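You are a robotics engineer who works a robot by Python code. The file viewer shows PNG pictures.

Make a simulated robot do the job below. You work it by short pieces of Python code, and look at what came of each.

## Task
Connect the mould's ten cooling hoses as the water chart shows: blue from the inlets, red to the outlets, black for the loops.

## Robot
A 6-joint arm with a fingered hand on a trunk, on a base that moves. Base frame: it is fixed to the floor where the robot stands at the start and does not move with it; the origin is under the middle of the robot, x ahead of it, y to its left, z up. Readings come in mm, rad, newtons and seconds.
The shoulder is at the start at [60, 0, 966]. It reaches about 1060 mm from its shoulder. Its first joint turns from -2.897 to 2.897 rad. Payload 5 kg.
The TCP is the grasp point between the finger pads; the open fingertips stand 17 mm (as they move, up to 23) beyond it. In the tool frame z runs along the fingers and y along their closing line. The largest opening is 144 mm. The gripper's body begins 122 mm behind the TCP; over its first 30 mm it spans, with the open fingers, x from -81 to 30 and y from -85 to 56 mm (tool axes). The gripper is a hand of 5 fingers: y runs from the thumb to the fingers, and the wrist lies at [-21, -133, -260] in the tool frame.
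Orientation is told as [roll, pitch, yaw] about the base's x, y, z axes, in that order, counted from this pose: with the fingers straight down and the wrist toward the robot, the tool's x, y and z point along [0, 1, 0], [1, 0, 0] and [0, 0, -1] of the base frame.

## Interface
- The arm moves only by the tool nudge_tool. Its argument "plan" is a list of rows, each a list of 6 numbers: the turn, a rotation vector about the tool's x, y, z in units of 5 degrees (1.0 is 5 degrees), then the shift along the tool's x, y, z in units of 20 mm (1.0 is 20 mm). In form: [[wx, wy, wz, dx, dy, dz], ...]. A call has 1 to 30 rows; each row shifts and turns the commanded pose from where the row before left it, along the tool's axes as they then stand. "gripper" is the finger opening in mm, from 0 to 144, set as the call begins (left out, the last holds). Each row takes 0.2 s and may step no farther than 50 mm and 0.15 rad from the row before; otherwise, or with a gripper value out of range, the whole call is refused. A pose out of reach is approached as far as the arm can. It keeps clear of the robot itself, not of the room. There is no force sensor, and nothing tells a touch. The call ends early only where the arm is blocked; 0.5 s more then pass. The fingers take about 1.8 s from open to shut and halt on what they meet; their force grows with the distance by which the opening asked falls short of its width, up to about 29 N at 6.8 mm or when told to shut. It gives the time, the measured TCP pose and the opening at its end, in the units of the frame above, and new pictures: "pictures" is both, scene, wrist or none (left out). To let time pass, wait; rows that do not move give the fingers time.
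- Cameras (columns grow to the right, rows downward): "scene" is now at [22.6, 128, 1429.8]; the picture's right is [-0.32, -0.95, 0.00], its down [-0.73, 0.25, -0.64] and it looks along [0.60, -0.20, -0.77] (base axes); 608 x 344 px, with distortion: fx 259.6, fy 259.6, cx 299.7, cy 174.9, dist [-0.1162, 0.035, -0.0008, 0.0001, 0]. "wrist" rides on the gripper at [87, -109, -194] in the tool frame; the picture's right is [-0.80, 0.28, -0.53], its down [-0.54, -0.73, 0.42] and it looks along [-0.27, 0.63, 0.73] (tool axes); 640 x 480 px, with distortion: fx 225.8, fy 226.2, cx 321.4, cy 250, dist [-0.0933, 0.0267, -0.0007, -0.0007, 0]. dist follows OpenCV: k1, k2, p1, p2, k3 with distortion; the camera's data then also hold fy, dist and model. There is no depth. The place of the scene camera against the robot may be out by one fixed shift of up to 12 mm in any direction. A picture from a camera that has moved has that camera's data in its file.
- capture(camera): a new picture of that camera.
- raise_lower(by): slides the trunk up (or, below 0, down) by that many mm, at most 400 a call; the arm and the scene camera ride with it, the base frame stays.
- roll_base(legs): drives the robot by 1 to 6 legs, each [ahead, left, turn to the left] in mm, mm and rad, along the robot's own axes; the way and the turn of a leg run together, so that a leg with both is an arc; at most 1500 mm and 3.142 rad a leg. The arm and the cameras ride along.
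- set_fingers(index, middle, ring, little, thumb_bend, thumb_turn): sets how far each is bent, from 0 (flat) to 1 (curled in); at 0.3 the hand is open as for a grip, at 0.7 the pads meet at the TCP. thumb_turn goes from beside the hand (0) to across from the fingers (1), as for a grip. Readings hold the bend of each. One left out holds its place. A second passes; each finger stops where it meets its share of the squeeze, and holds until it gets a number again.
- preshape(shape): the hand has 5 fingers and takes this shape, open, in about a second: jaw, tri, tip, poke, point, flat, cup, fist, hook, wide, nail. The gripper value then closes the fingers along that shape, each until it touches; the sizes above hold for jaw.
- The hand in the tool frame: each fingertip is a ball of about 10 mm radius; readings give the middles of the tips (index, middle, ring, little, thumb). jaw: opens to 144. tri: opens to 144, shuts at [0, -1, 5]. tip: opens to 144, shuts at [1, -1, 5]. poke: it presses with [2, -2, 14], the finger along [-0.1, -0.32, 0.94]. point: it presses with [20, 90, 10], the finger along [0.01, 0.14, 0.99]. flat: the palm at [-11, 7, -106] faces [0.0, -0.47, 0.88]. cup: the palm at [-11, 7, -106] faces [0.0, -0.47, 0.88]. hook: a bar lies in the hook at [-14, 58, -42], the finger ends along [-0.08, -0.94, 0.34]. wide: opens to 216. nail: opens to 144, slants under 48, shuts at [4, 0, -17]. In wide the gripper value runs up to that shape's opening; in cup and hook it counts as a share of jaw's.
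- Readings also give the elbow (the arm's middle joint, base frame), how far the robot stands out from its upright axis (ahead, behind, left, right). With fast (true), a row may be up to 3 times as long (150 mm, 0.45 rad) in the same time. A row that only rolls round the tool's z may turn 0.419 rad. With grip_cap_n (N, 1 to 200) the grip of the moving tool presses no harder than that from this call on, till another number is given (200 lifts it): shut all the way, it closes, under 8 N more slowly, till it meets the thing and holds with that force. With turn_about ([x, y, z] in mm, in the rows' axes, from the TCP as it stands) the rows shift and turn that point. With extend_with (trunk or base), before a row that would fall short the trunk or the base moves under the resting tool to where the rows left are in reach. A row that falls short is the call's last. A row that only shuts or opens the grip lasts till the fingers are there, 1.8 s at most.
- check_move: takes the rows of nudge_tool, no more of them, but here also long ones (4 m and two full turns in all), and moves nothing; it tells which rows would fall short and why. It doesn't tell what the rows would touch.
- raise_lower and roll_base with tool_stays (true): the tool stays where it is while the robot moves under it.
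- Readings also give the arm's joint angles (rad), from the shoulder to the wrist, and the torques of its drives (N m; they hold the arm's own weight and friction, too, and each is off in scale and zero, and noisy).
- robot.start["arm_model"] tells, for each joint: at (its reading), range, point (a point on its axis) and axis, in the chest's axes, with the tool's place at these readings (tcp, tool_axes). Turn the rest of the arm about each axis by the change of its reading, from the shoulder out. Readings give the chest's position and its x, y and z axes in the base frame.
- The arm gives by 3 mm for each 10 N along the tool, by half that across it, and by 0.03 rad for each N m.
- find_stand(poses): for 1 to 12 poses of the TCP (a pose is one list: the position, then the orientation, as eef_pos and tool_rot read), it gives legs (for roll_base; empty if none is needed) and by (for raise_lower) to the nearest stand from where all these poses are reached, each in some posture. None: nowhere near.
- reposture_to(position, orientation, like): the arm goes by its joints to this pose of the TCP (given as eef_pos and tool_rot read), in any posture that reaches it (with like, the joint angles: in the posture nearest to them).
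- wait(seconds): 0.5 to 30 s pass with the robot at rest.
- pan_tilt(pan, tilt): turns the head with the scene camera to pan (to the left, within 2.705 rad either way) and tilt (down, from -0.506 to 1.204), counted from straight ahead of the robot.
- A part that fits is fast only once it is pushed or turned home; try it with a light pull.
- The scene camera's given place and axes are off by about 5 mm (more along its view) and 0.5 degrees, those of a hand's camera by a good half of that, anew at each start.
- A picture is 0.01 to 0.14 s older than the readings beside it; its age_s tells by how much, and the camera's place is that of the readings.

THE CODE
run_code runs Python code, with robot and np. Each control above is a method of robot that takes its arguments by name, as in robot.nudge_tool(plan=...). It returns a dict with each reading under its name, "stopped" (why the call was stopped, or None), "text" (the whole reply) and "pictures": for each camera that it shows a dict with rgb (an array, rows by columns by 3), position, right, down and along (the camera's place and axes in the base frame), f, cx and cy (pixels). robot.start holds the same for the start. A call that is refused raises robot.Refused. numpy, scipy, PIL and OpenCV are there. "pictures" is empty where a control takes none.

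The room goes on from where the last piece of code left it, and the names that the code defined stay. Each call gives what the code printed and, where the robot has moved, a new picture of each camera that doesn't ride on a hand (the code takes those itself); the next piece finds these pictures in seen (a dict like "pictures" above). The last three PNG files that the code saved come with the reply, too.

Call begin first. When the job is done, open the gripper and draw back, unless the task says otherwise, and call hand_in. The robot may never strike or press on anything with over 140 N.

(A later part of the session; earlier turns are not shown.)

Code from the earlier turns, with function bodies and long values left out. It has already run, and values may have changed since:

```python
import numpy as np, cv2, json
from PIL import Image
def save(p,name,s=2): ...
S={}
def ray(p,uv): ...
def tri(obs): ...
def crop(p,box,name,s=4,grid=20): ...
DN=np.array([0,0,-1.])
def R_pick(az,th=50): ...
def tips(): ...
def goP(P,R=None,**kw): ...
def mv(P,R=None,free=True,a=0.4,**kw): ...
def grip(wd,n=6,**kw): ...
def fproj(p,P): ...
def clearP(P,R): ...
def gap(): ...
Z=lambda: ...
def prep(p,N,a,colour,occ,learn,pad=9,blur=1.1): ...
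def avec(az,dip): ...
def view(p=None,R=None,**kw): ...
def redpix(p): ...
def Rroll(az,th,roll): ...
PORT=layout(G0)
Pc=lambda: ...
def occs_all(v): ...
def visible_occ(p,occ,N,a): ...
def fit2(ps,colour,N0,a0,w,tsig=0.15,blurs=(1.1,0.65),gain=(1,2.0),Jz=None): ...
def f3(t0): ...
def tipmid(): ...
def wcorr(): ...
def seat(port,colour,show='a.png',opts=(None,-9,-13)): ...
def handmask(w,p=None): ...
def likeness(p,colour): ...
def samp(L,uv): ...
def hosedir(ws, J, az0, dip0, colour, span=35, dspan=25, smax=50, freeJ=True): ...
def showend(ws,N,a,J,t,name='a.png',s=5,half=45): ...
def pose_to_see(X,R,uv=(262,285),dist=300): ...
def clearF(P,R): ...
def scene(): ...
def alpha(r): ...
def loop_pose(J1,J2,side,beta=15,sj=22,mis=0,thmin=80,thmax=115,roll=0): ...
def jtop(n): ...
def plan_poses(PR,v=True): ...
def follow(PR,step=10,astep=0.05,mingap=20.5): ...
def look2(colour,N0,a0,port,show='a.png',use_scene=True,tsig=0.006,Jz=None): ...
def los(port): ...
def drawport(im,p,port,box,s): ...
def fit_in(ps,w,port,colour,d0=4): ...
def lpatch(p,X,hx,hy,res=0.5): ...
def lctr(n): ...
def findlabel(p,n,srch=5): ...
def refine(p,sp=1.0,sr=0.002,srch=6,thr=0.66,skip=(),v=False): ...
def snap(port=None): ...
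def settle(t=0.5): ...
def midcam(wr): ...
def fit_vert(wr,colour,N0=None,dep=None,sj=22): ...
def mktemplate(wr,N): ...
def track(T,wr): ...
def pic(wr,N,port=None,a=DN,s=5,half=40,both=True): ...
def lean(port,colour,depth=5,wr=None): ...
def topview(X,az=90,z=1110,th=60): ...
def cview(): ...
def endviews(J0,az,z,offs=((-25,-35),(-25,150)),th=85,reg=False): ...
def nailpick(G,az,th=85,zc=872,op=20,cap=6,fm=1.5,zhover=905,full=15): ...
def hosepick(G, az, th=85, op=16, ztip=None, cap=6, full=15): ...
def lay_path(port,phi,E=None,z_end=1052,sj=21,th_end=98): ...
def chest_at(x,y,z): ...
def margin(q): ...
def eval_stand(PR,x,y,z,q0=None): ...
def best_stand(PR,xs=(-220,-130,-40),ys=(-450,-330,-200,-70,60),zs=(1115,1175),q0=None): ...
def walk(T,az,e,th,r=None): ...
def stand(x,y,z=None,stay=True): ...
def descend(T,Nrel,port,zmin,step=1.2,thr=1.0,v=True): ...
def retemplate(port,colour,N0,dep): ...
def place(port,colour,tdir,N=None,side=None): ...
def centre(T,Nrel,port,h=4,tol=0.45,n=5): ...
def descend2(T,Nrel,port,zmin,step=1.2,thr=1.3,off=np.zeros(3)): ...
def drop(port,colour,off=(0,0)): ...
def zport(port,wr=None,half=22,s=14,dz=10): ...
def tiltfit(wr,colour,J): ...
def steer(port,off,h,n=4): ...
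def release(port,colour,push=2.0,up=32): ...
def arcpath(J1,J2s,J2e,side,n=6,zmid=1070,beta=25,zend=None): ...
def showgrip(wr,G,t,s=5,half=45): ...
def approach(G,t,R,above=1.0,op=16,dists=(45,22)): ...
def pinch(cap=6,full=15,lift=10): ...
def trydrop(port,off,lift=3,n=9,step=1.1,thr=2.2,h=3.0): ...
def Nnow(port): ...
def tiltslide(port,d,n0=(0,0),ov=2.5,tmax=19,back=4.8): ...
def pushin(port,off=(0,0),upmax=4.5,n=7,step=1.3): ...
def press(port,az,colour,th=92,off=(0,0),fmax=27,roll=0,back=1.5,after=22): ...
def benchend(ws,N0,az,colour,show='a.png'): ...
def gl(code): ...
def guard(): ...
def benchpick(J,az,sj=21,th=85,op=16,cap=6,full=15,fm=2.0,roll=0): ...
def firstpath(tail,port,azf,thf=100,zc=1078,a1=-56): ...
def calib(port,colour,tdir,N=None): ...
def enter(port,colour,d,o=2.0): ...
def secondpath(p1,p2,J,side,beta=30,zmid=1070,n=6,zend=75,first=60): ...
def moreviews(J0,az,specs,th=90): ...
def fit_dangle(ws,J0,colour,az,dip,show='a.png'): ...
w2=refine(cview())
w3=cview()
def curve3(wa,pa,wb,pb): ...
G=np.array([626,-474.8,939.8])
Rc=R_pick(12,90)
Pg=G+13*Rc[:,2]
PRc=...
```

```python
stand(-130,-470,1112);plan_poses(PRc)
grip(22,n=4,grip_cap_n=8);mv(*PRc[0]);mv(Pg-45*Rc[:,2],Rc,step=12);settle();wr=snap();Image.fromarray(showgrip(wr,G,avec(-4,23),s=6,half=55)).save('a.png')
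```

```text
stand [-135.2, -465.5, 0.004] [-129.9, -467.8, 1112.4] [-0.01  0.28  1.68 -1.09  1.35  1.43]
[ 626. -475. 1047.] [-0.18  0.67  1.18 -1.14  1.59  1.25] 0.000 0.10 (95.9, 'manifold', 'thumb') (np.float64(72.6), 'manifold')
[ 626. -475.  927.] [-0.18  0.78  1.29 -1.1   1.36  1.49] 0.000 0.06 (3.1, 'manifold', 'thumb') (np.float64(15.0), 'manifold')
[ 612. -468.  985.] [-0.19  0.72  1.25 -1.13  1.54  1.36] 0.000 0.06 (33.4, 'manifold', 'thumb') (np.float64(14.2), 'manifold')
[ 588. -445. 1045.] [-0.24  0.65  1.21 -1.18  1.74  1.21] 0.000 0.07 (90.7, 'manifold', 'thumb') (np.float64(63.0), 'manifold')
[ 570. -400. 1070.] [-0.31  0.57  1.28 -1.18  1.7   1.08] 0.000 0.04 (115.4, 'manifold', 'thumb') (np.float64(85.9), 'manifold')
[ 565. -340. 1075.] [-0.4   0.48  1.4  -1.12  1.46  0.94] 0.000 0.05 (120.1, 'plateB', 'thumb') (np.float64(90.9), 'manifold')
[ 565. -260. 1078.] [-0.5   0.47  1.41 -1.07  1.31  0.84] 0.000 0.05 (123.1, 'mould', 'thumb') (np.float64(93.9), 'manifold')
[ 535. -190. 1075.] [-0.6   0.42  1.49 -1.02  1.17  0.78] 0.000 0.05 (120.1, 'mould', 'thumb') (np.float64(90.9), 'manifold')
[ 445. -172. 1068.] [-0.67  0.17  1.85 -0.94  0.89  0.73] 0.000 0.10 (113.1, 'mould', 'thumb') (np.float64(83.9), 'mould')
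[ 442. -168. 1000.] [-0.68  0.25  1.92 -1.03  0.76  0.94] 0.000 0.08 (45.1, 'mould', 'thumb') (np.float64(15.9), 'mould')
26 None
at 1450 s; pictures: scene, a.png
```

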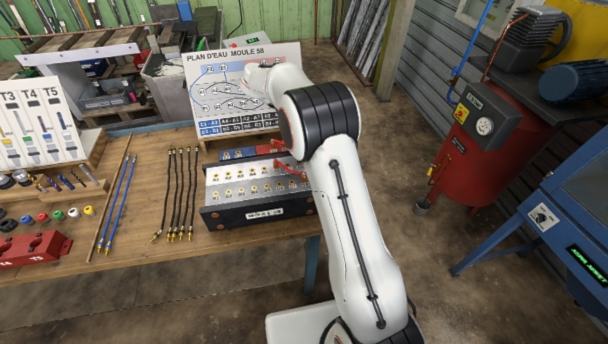

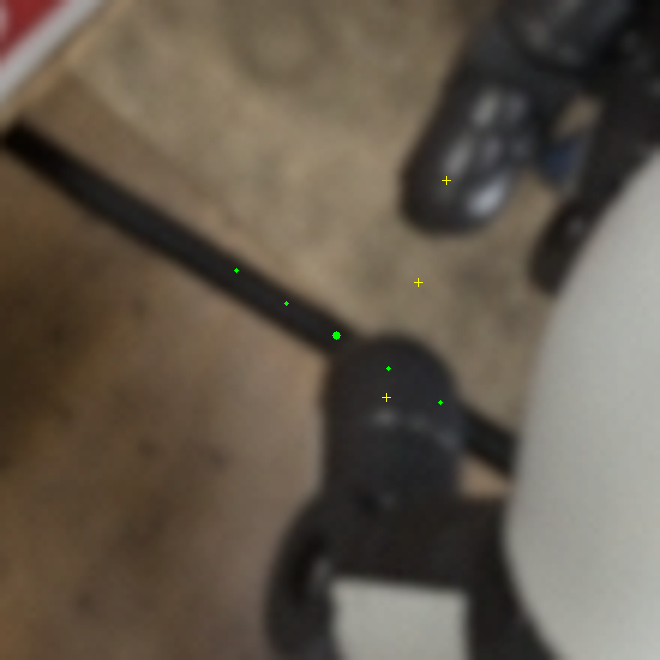

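```python
G=np.array([632,-475.3,937.3]);Rc=R_pick(9,90);Pg=G+13*Rc[:,2];print(clearP(Pg,Rc))
assert clearP(Pg,Rc)[0][0]>6
mv(Pg-30*Rc[:,2],Rc,step=8);mv(Pg,Rc,step=6);i0=Z();grip(0,n=12,grip_cap_n=10);print(gap());i1=Z()
mv(Pg+[-4,0,22],Rc,step=6);i2=Z();print(gap());Image.fromarray(np.hstack([i0,i1,i2])).save('a.png')
```

```text
((12.2, 'manifold', 'thumb'), array([-0.18,  0.82,  1.24, -1.11,  1.42,  1.49]), np.float64(0.0))
26.973134782594332
25.745485041070793
at 1458 s; pictures: scene, a.png
```

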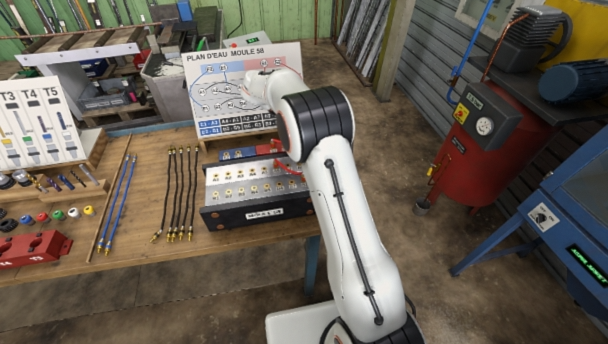

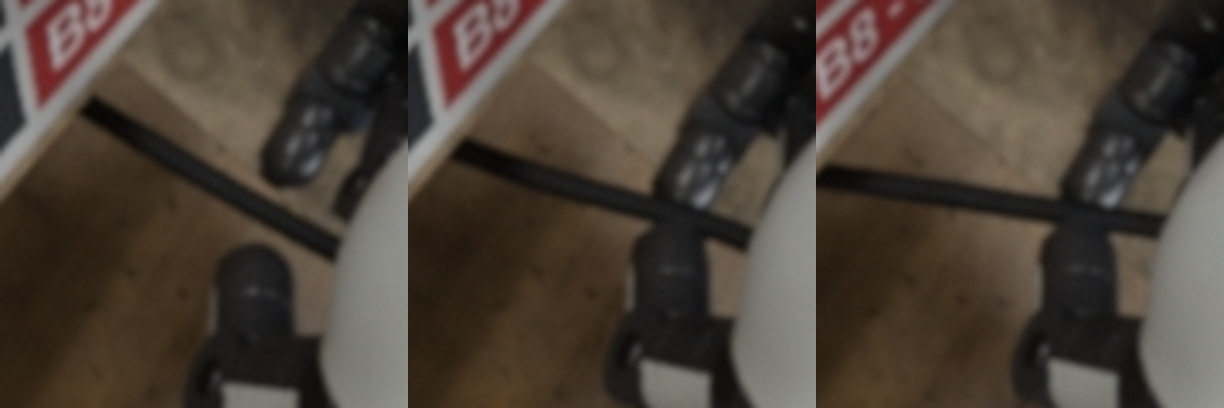

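```python
print(tips()); w=view(); save(w,'a.png',2)
```

```text
[[  4.6  10.3 -14.6]
 [-11.7  -3.3 -83.4]
 [-36.6  -7.1 -93.1]
 [-51.8  -7.9 -99.7]
 [  3.3 -15.2 -17.9]]
at 1459 s; pictures: scene, a.png
```

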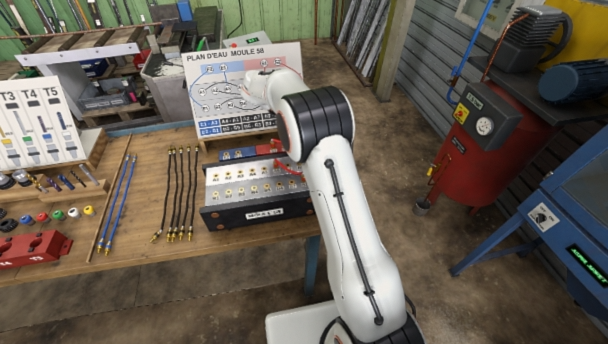

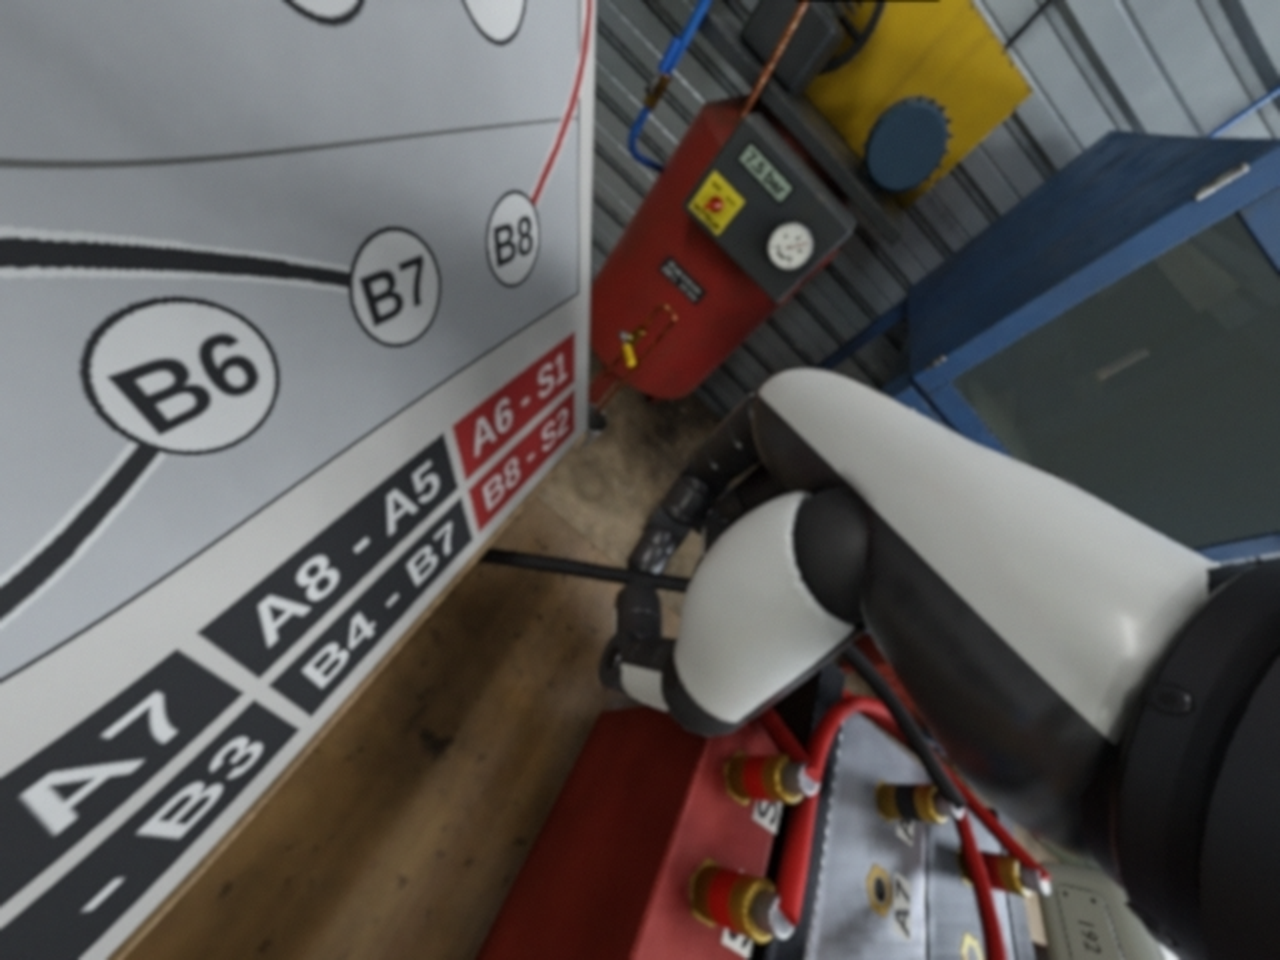

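```python
grip(0,n=3,grip_cap_n=15)
PRc=[(np.array(p_,float),R_pick(a_,t_)) for p_,a_,t_ in (((610,-462,1000),9,95),((588,-440,1058),12,100),((565,-400,1098),24,105),((540,-355,1105),42,108),((505,-325,1102),62,108),((455,-318,1095),85,108),((440,-296,1050),96,105))]
plan_poses(PRc);follow(PRc[:3],step=8,astep=0.04);print(gap());w=view();save(w,'a.png',1.5)
```

```text
[ 610. -462. 1000.] [-0.2   0.74  1.16 -1.16  1.67  1.26] 0.000 0.11 (48.0, 'manifold', 'thumb') (np.float64(23.4), 'manifold')
[ 588. -440. 1058.] [-0.24  0.7   1.1  -1.24  1.88  1.03] 0.000 0.08 (103.1, 'manifold', 'thumb') (np.float64(76.1), 'manifold')
[ 565. -400. 1098.] [-0.32  0.62  1.13 -1.29  1.92  0.83] 0.000 0.07 (142.1, 'manifold', 'thumb') (np.float64(113.9), 'manifold')
[ 540. -355. 1105.] [-0.41  0.49  1.32 -1.24  1.72  0.76] 0.000 0.05 (148.4, 'mould', 'thumb') (np.float64(120.9), 'manifold')
[ 505. -325. 1102.] [-0.48  0.3   1.6  -1.16  1.4   0.74] 0.000 0.09 (145.4, 'mould', 'thumb') (np.float64(117.9), 'mould')
[ 455. -318. 1095.] [-0.49  0.05  1.93 -1.05  1.02  0.63] 0.000 0.08 (138.4, 'mould', 'thumb') (np.float64(110.9), 'mould')
[ 440. -296. 1050.] [-0.48  0.02  2.08 -0.97  0.74  0.65] 0.000 0.14 (94.1, 'mould', 'thumb') (np.float64(65.9), 'mould')
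17 None
25.745485041070793
at 1467 s; pictures: scene, a.png
```

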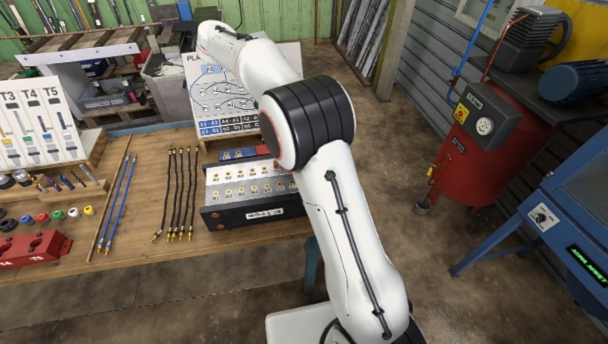

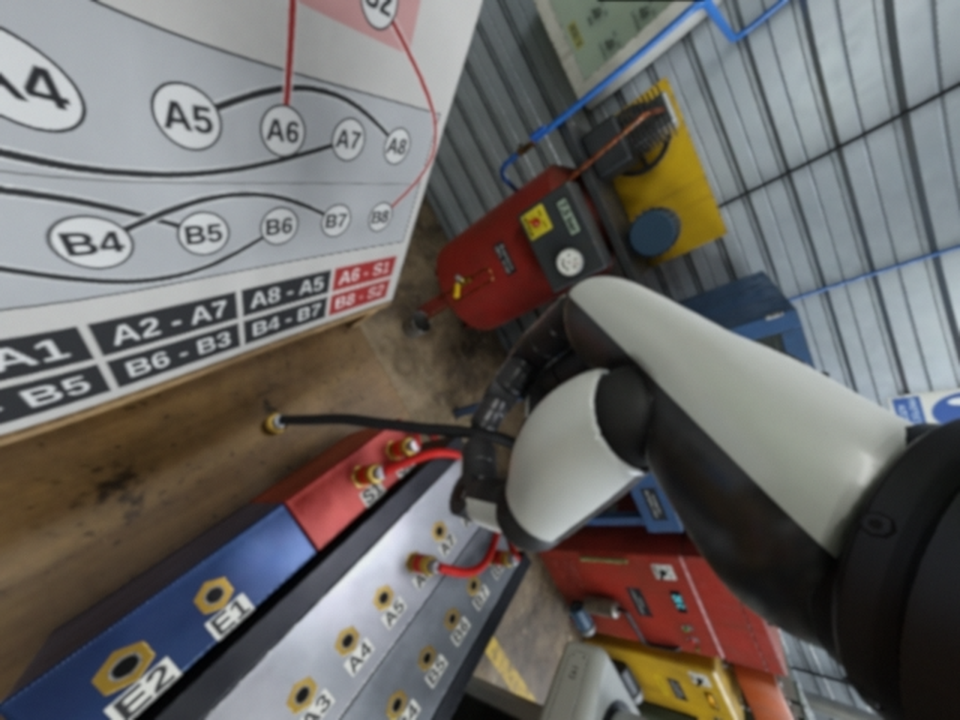

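```python
PRc=[(np.array(p_,float),R_pick(a_,t_)) for p_,a_,t_ in (((535,-375,1132),42,100),((505,-350,1135),62,95),((470,-340,1130),80,95),((445,-325,1108),92,98),((438,-298,1060),96,100))]
plan_poses(PRc);follow(PRc[:2],step=8,astep=0.04);print(gap());w=view();save(w,'a.png',1.5)
```

```text
[ 535. -375. 1132.] [-0.37  0.35  1.45 -1.14  1.56  0.86] 0.000 0.09 (177.1, 'mould', 'thumb') (np.float64(147.9), 'manifold')
[ 505. -350. 1135.] [-0.37  0.13  1.73 -0.96  1.16  0.8 ] 0.000 0.10 (180.7, 'mould', 'thumb') (np.float64(151.0), 'mould')
[ 470. -340. 1130.] [-0.34 -0.02  1.91 -0.78  0.91  0.55] 0.000 0.08 (175.7, 'mould', 'thumb') (np.float64(146.0), 'mould')
[ 445. -325. 1108.] [-0.37 -0.08  2.02 -0.71  0.77  0.41] 0.000 0.05 (153.4, 'mould', 'thumb') (np.float64(123.9), 'mould')
[ 438. -298. 1060.] [-0.43 -0.02  2.09 -0.81  0.67  0.55] 0.000 0.08 (105.1, 'mould', 'thumb') (np.float64(75.9), 'mould')
13 None
25.741212092673493
at 1477 s; pictures: scene, a.png
```

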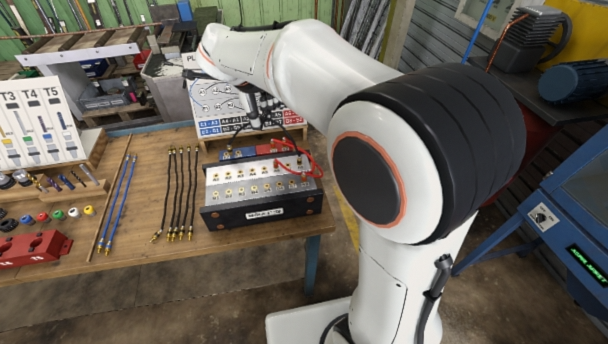

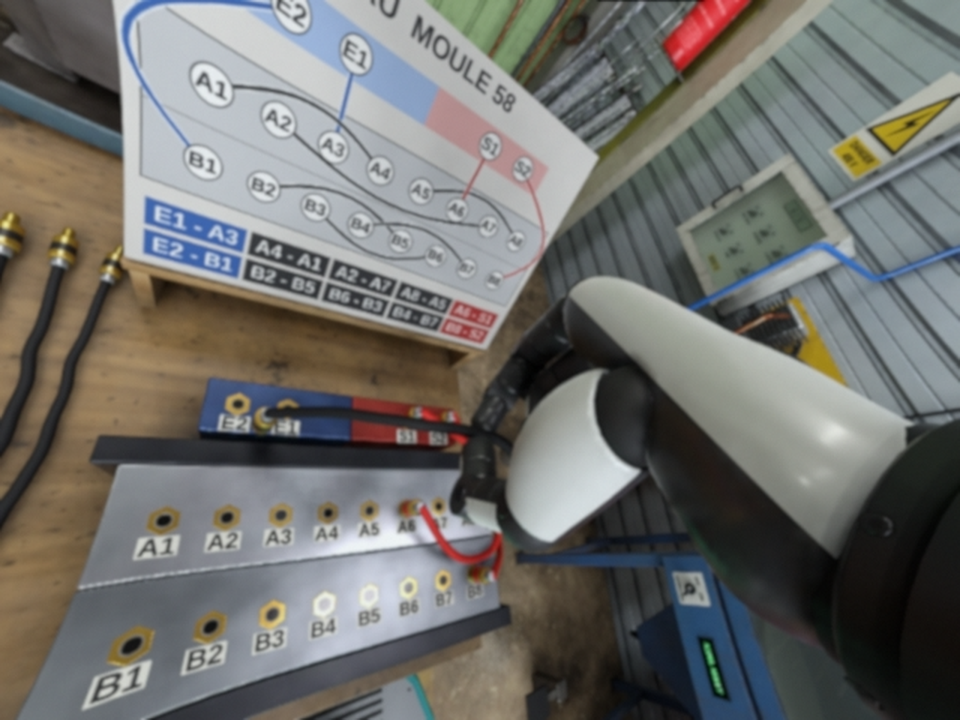

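```python
follow(PRc[2:3],step=8,astep=0.04)
follow([(np.array([448,-335,1125.]),R_pick(97,90)),(np.array([440,-305,1090.]),R_pick(99,80)),(np.array([438,-287,1050.]),R_pick(99,78))],step=8,astep=0.04);print(gap());w=view();save(w,'a.png',1.5);s=scene();crop(s,(170,100,340,240),'b.png',6,0)
```

```text
24.83606248985535
at 1487 s; pictures: scene, a.png, b.png
```

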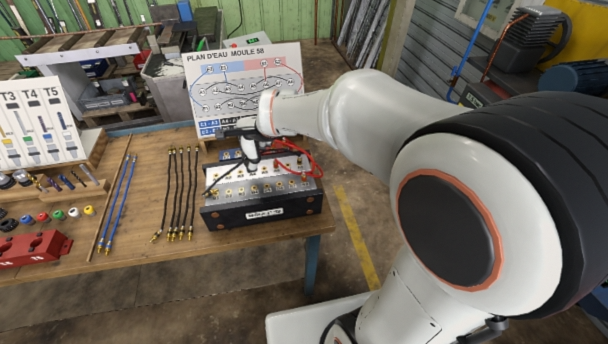

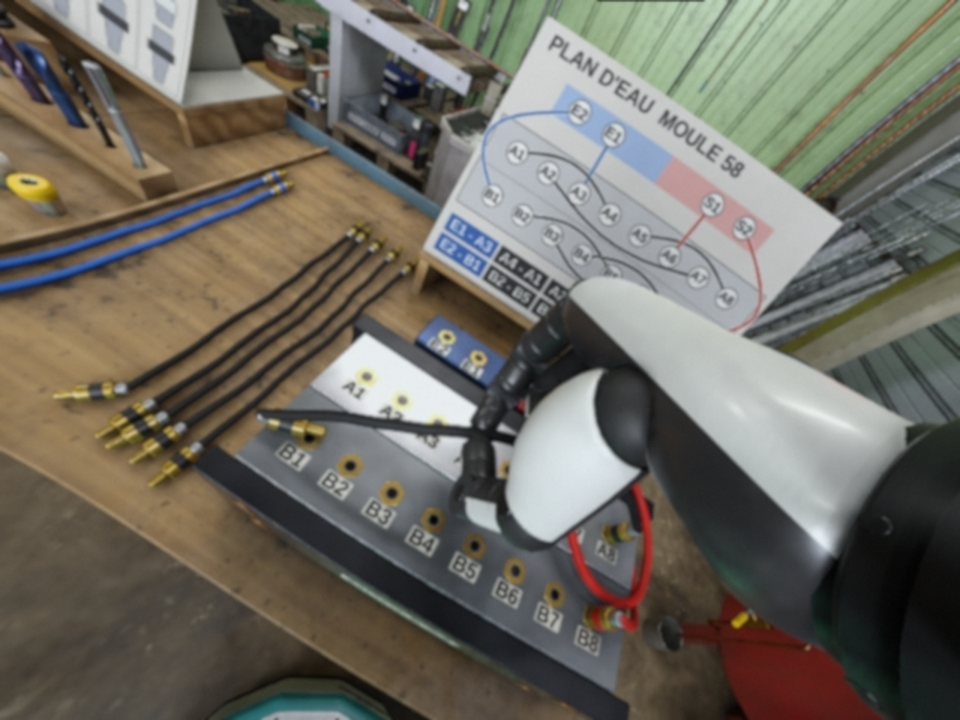

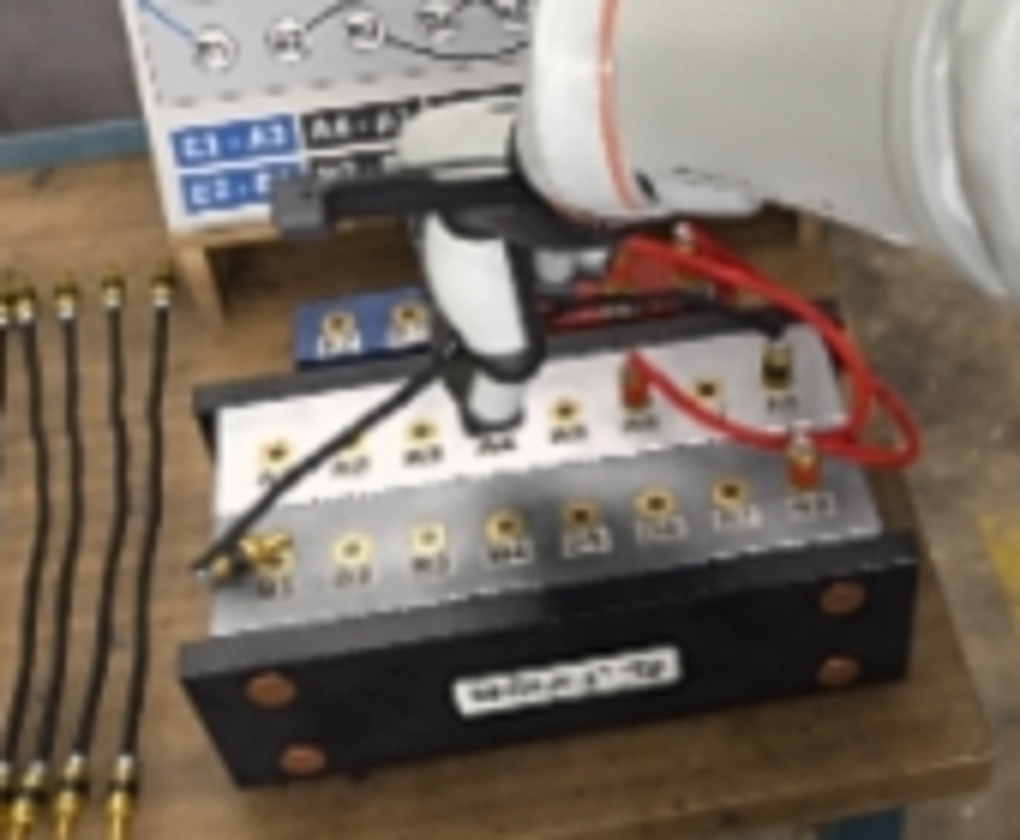

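```python
follow([(np.array([442,-280,1022.]),R_pick(97,85)),(np.array([446,-277,1000.]),R_pick(96,92))],step=5,astep=0.04);print(gap());i0=crop(view(),(120,200,400,400),None,3,0)
grip(30,n=6);mv(Pc()+[0,0,25],step=6);mv(np.array([425,-160,1062.]),R_pick(98,88));grip(16,n=4);settle(1.5);w1=refine(cview());s=scene()
c=fproj(s,np.array([410,-115,950.]))[0]
Image.fromarray(i0).save('b.png');Image.fromarray(np.hstack([crop(w1,(200,200,360,360),None,4,20),crop(s,np.r_[c-32,c+32].astype(int),None,10,10)])).save('a.png')
```

```text
24.83606248985535
at 1500 s; pictures: scene, b.png, a.png
```

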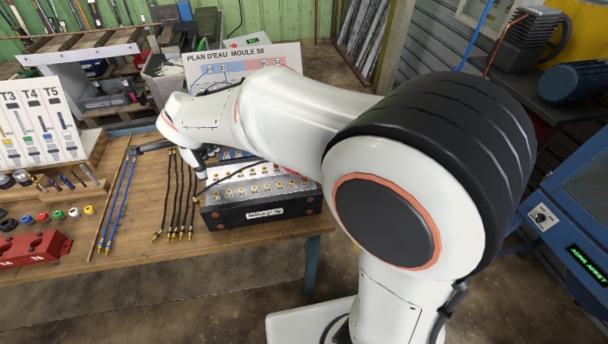

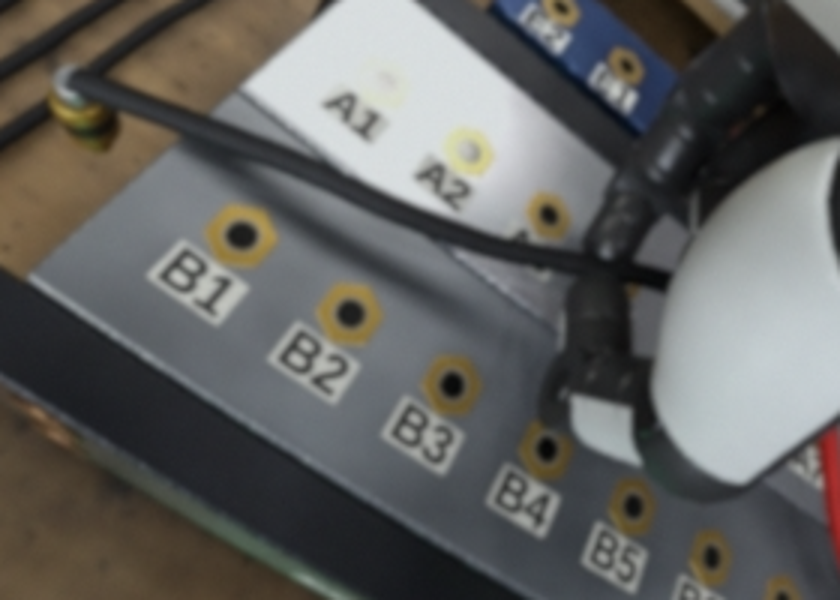

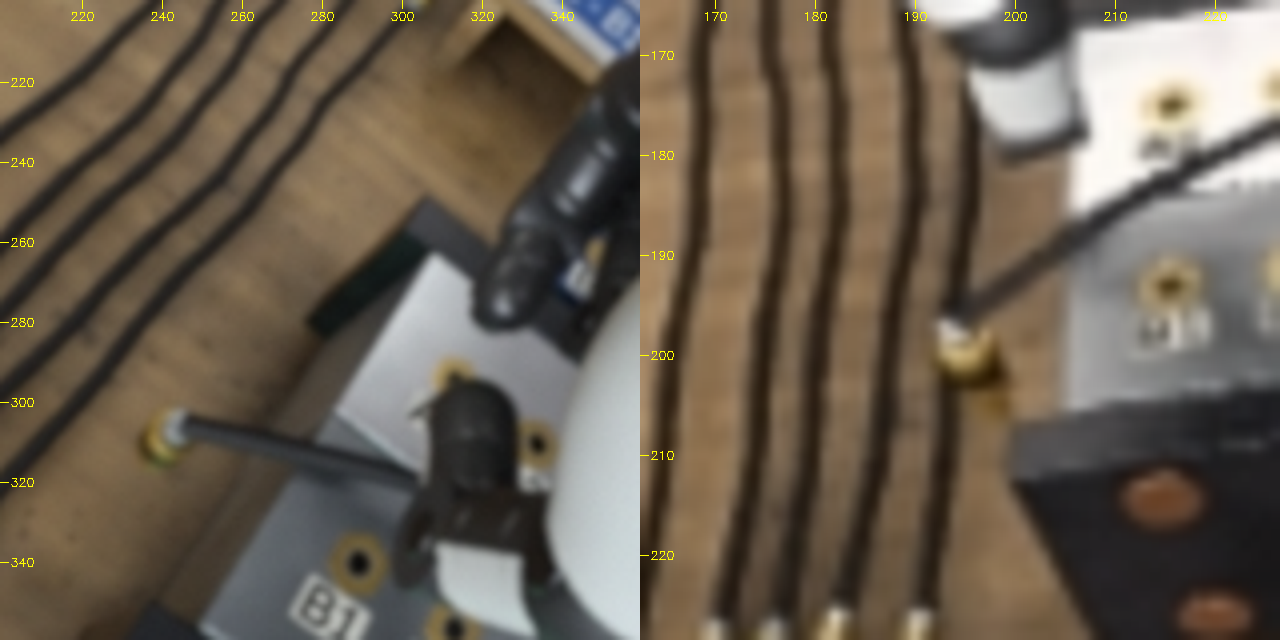

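```python
J0,e=tri([(w1,(245,306)),(s,(193.7,196.5))]);print(J0,e)
stand(-215,-450,1112);w1=refine(cview())
ws=[w1]+moreviews(J0,100,((-60,110,1070),(-15,15,1030)))
J,t,az,dip=fit_dangle(ws,J0,'black',102,24);print('at edge',J-t*(J[1]+151)/t[1])
```

```text
[ 403.37 -115.16  963.51] [array([ 0.2, -0. ]), array([-0.1,  0.1])]
stand [-208.6, -451.1, -0.004] [-209.6, -450.6, 1110.9] [-0.49  0.24  1.78 -0.53  0.61  0.47]
marks 9
marks 8
J [ 404.67 -114.74  959.86] e 0.17 hose az 107.9 dip 23.3 off [1.15 0.57 0.18] sc 0.14
at edge [ 417.71 -151.    976.74]
at 1507 s; pictures: scene, a.png
```

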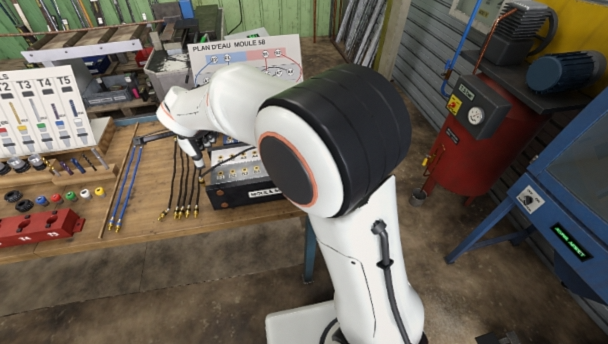

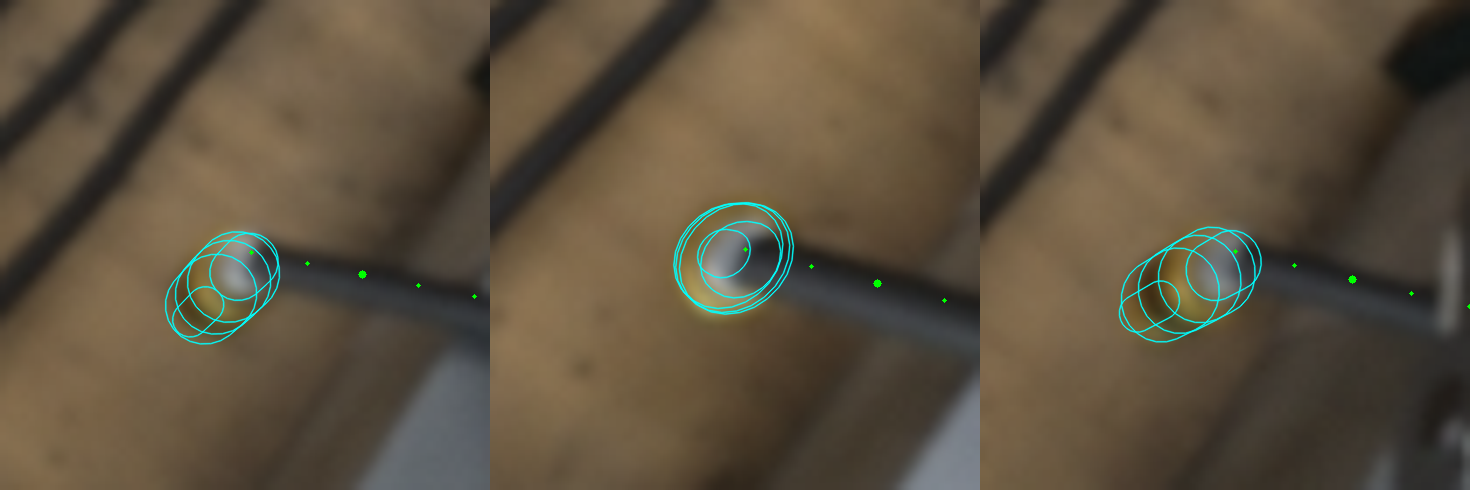

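```python
J=np.array([404.5,-114.8,960.]);az,dip=107.5,21.5;t=avec(az,dip);G=J-12.5*t;print(G)
for a_ in (92,98,104):
    for ro in (0,-10,10):
        R=Rroll(a_,108,ro);print(a_,ro,clearP(G,R)[0],clearF(G,R))
```

```text
[ 408.   -125.89  964.58]
92 0 (14.7, 'plateF', 'thumb') (np.float64(-1.6), 'plateF')
92 -10 (4.2, 'plateF', 'thumb') (np.float64(-4.6), 'plateF')
92 10 (20.0, 'mould', 'curled') (np.float64(4.0), 'plateF')
98 0 (11.5, 'plateF', 'thumb') (np.float64(-5.8), 'plateF')
98 -10 (0.3, 'plateF', 'thumb') (np.float64(-8.7), 'plateF')
98 10 (21.6, 'plateF', 'thumb') (np.float64(0.7), 'plateF')
104 0 (9.3, 'plateF', 'thumb') (np.float64(-8.4), 'plateF')
104 -10 (-2.0, 'plateF', 'thumb') (np.float64(-9.7), 'plateF')
104 10 (19.5, 'plateF', 'thumb') (np.float64(-1.5), 'plateF')
at 1507 s; pictures: none, as the robot has not moved
```

```python
for a_,th,ro in ((100,108,18),(100,112,20),(97,112,18)):
    R=Rroll(a_,th,ro);print(a_,ro,clearP(G,R),clearF(G,R))
R=Rroll(99,112,19);assert clearP(G,R)[0][0]>8 and clearF(G,R)[0]>5;approach(G,t,R,above=0.5)
```

```text
100 18 ((19.2, 'mould', 'curled'), array([-0.65,  0.62,  1.41, -0.83,  1.18,  0.35]), np.float64(0.0)) (np.float64(6.2), 'plateF')
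100 20 ((19.7, 'mould', 'curled'), array([-0.67,  0.67,  1.33, -0.9 ,  1.3 ,  0.31]), np.float64(0.0)) (np.float64(8.1), 'plateF')
97 18 ((19.0, 'mould', 'curled'), array([-0.68,  0.66,  1.35, -0.92,  1.29,  0.38]), np.float64(0.0)) (np.float64(7.8), 'plateF')
((19.7, 'mould', 'curled'), array([-0.67,  0.66,  1.34, -0.91,  1.29,  0.34]), np.float64(0.0)) (np.float64(7.7), 'plateF')
45 marks 0 err(tool) [-1.2  -0.91 -0.69]
22 marks 1 err(tool) [-0.56 -1.47 -1.02]
0.5 marks 2 err(tool) [-0.17 -1.16 -0.12]
at 1512 s; pictures: scene, a.png
```

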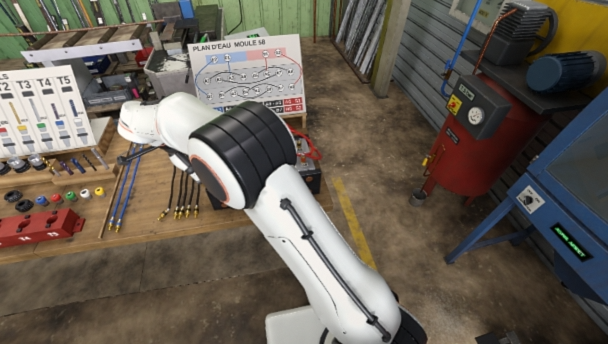

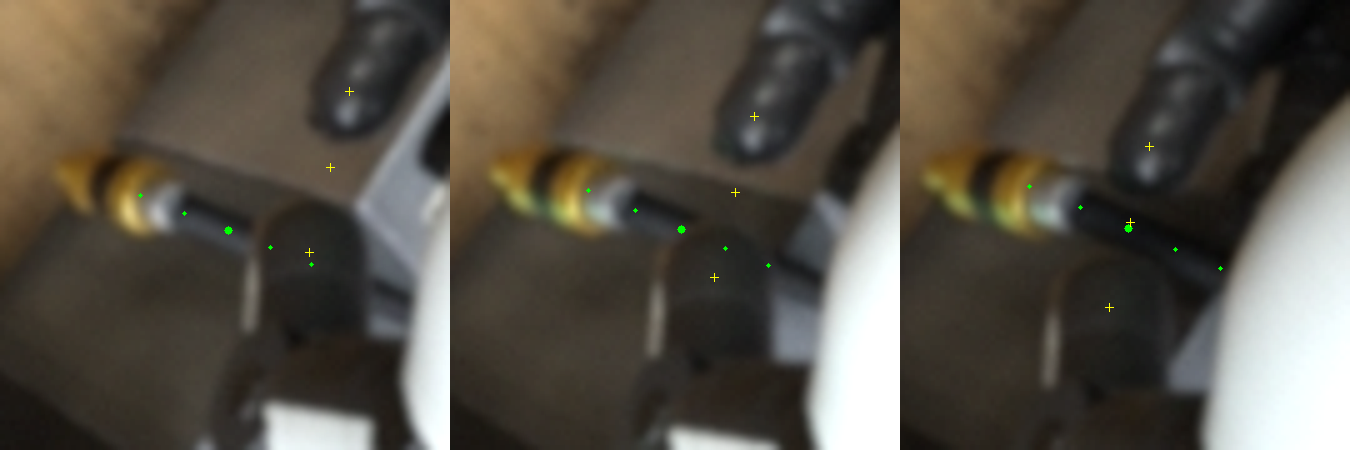

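```python
def loop_pose(J1,J2,side,beta=15,sj=None,mis=0,thmin=80,thmax=112,roll=0):
    sj=S.get('sj',20) if sj is None else sj
    c=J2-J1;r=np.linalg.norm(c);c=c/r;al=alpha(r);left=np.cross([0,0,1.],c);left/=np.linalg.norm(left);up=np.cross(c,left)
    m=np.cos(np.radians(beta))*side*left+np.sin(np.radians(beta))*up
    t=np.cos(al)*c-np.sin(al)*m;az=np.degrees(np.arctan2(t[1],t[0]));dip=np.degrees(np.arcsin(-t[2]))
    R=Rroll(az,np.clip(90+dip+mis,thmin,thmax),roll);return J2-sj*t-1*R[:,2],R,az,dip
S['sj']=12.5;pinch();L=secondpath('A8','A5',J,-1,beta=30,zmid=1072)
assert gap()>22.5
follow([l[:2] for l in L[:3]],astep=0.04);print(gap());s=scene();crop(s,(170,80,330,220),'b.png',6,0)
```

```text
gap 23.8 -> 22.3
Traceback (most recent call last):
  File "code194", line 8, in <module>
    assert gap()>22.5
           ^^^^^^^^^^
AssertionError
at 1519 s; pictures: scene, a.png
```

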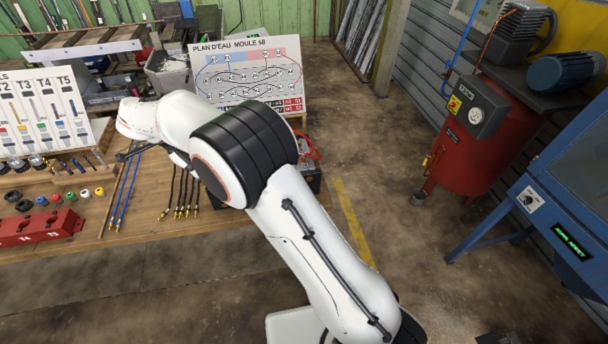

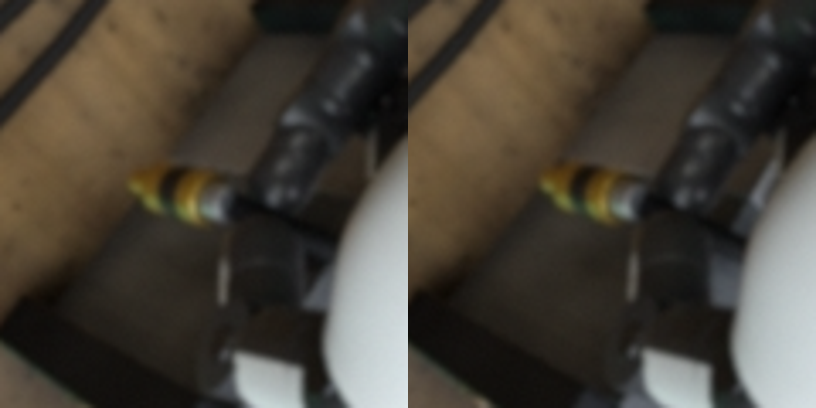

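```python
goP(Pc()+[0,0,-10],step=4,quiet=True);grip(16,n=6);settle(1.0);wr=snap();i0=showgrip(wr,G,t)
goP(Pc()+3.2*R[:,2]-0.5*R[:,1],step=2,quiet=True);settle();wr=snap();i1=showgrip(wr,G,t);print((G-midcam(wr)[0])@R);Image.fromarray(np.hstack([i0,i1])).save('b.png');pinch()
```

```text
[ 0.15  1.48 -3.03]
gap 26.7 -> 26.5
at 1531 s; pictures: scene, b.png, a.png
```

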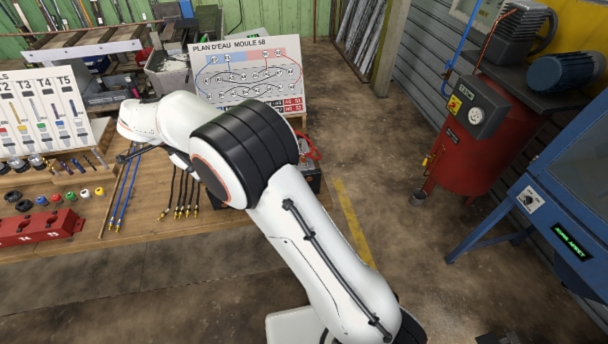

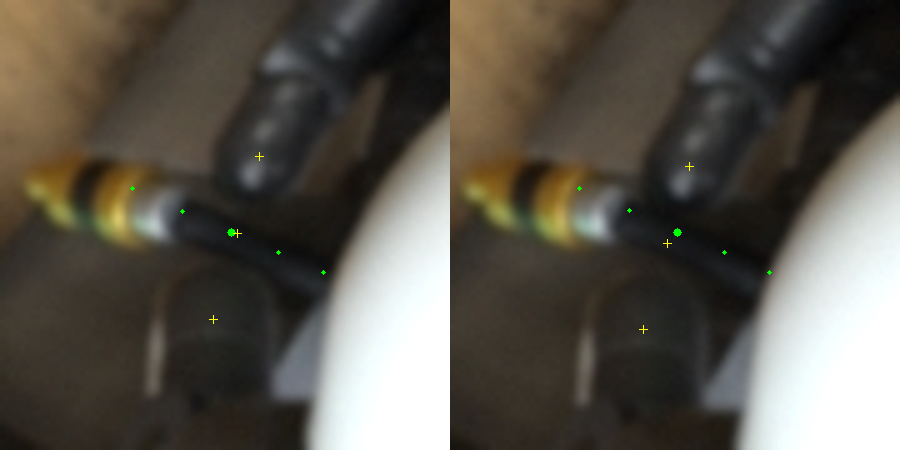

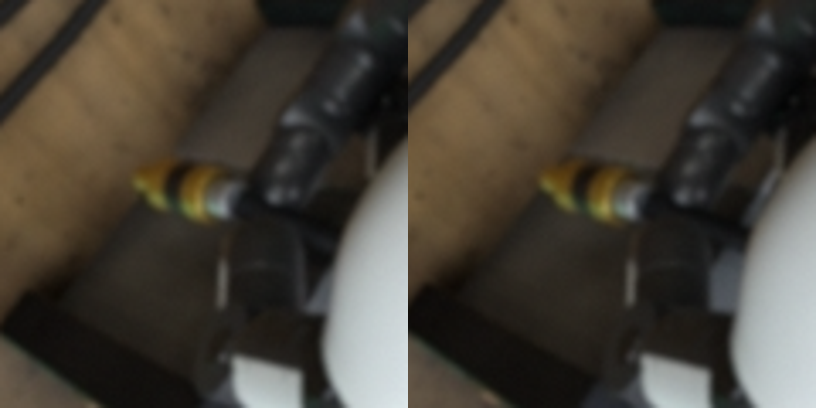

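```python
follow([l[:2] for l in L[:3]],astep=0.04);print(gap());s=scene();crop(s,(170,80,330,220),'b.png',6,0);Image.fromarray(Z()).save('a.png')
```

```text
26.46167039323104
at 1539 s; pictures: scene, b.png, a.png
```

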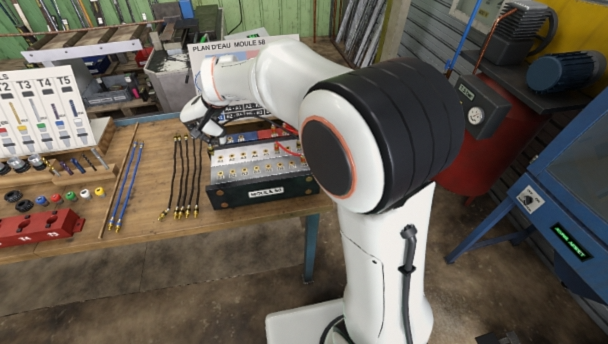

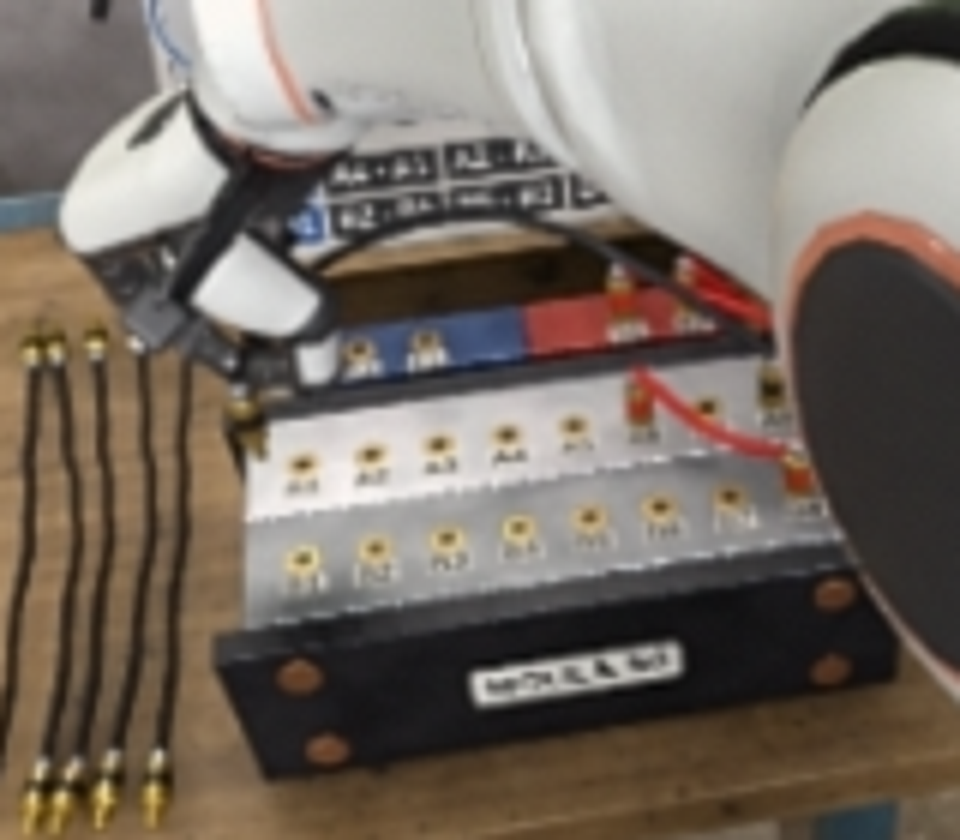

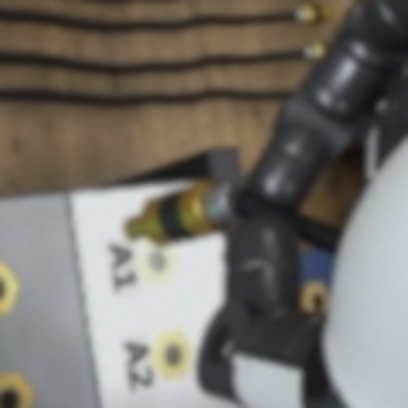

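```python
follow([l[:2] for l in L[3:-1]]+[(L[-1][0],R_pick(188,108))],astep=0.04);print(gap());settle(3.0);wr=snap('A5');save(wr,'a.png',1.5)
def hang(port,colour,N=None,sj=None):
    wr=snap(port)
    if N is None:
        m,Rw=midcam(wr);xh=Rw[:,0].copy();xh[2]=0;xh/=np.linalg.norm(xh);best=None;l=S.get('sj',20)
        for ps in (-10,10,30,50):
            for dl in (-3,1):
                N=m+(l+dl)*(np.cos(np.radians(ps))*xh+np.sin(np.radians(ps))*DN)+48*DN;g,wn=prep(wr,N,DN,colour,occs_all(wr),False)
                sc=(g(N,DN)**2).sum()-(g(N+[0,0,3000],DN)**2).sum()
                if best is None or sc<best[0]:best=(sc,N)
        N=best[1]
    N,e=fit_vert(wr,colour,N);N2,a2,e2=tiltfit(wr,colour,N+[0,0,48])
    print('marks',wr['n'],'nose',N-PORT[port],'e %.2f'%e,'swivel-tips',N+[0,0,48]-midcam(wr)[0],'tilt',N2-N,'cam',wr['position']-PORT[port],'gap %.1f'%gap());Image.fromarray(pic(wr,N,port,half=50)).save('b.png');return N
N=hang('A5','black')
```

```text
26.46167039323104
marks 22 nose [ 0.67 -3.2  28.62] e 0.16 swivel-tips [-8.74 -1.21 -5.64] tilt [ 0.16 -0.63  0.  ] cam [-105.56 -127.86  225.78] gap 26.5
at 1555 s; pictures: scene, a.png, b.png
```

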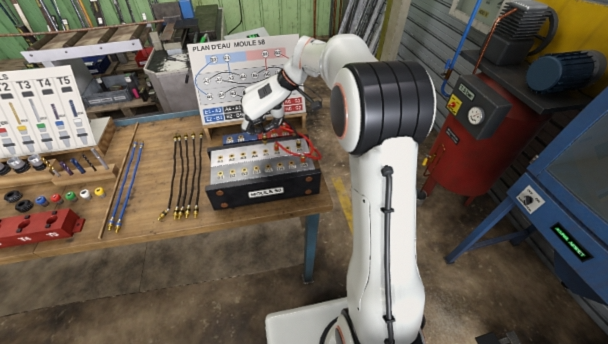

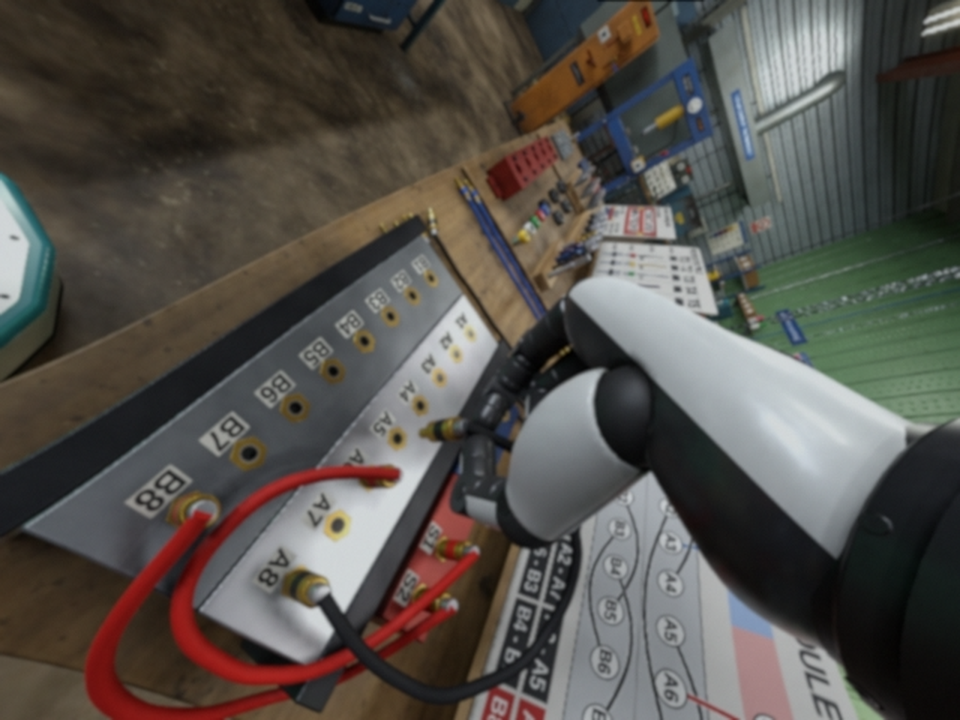

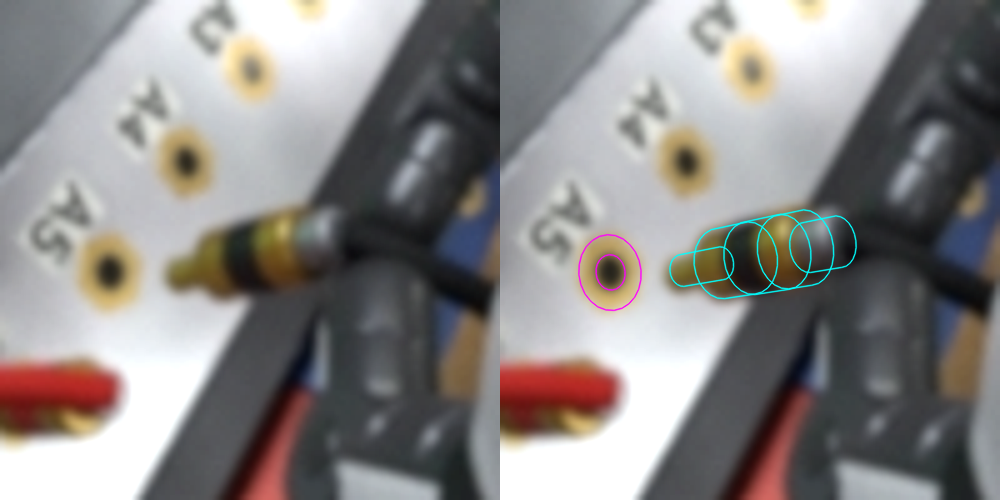

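```python
settle(2);N=hang('A5','black',N);i0=np.array(Image.open('b.png'))
calib('A5','black',(-11,-3),N);Image.fromarray(i0).save('a.png');Image.fromarray(S['ims'][0]).save('b.png')
```

```text
marks 22 nose [-1.22 -3.46 31.41] e 0.14 swivel-tips [-10.63  -1.47  -2.85] tilt [0.39 0.52 0.  ] cam [-105.48 -127.92  225.78] gap 26.5
marks 19 at [-9.23 -2.26  6.  ] e 0.15 swivel-tips [-9.12 -1.27 -4.47] gap 26.5
   5.0:-0.1/-0.3 3.6:-0.1/-0.3 2.5:-0.2/-0.6 1.0:-0.4/-0.4 -0.3:-0.4/-0.3 -1.3:-0.2/-0.2 -1.8:0.2/-0.1 -2.4:0.5/-0.3 -3.4:1.3/-0.1
touch at -2.0
at 1573 s; pictures: scene, a.png, b.png
```

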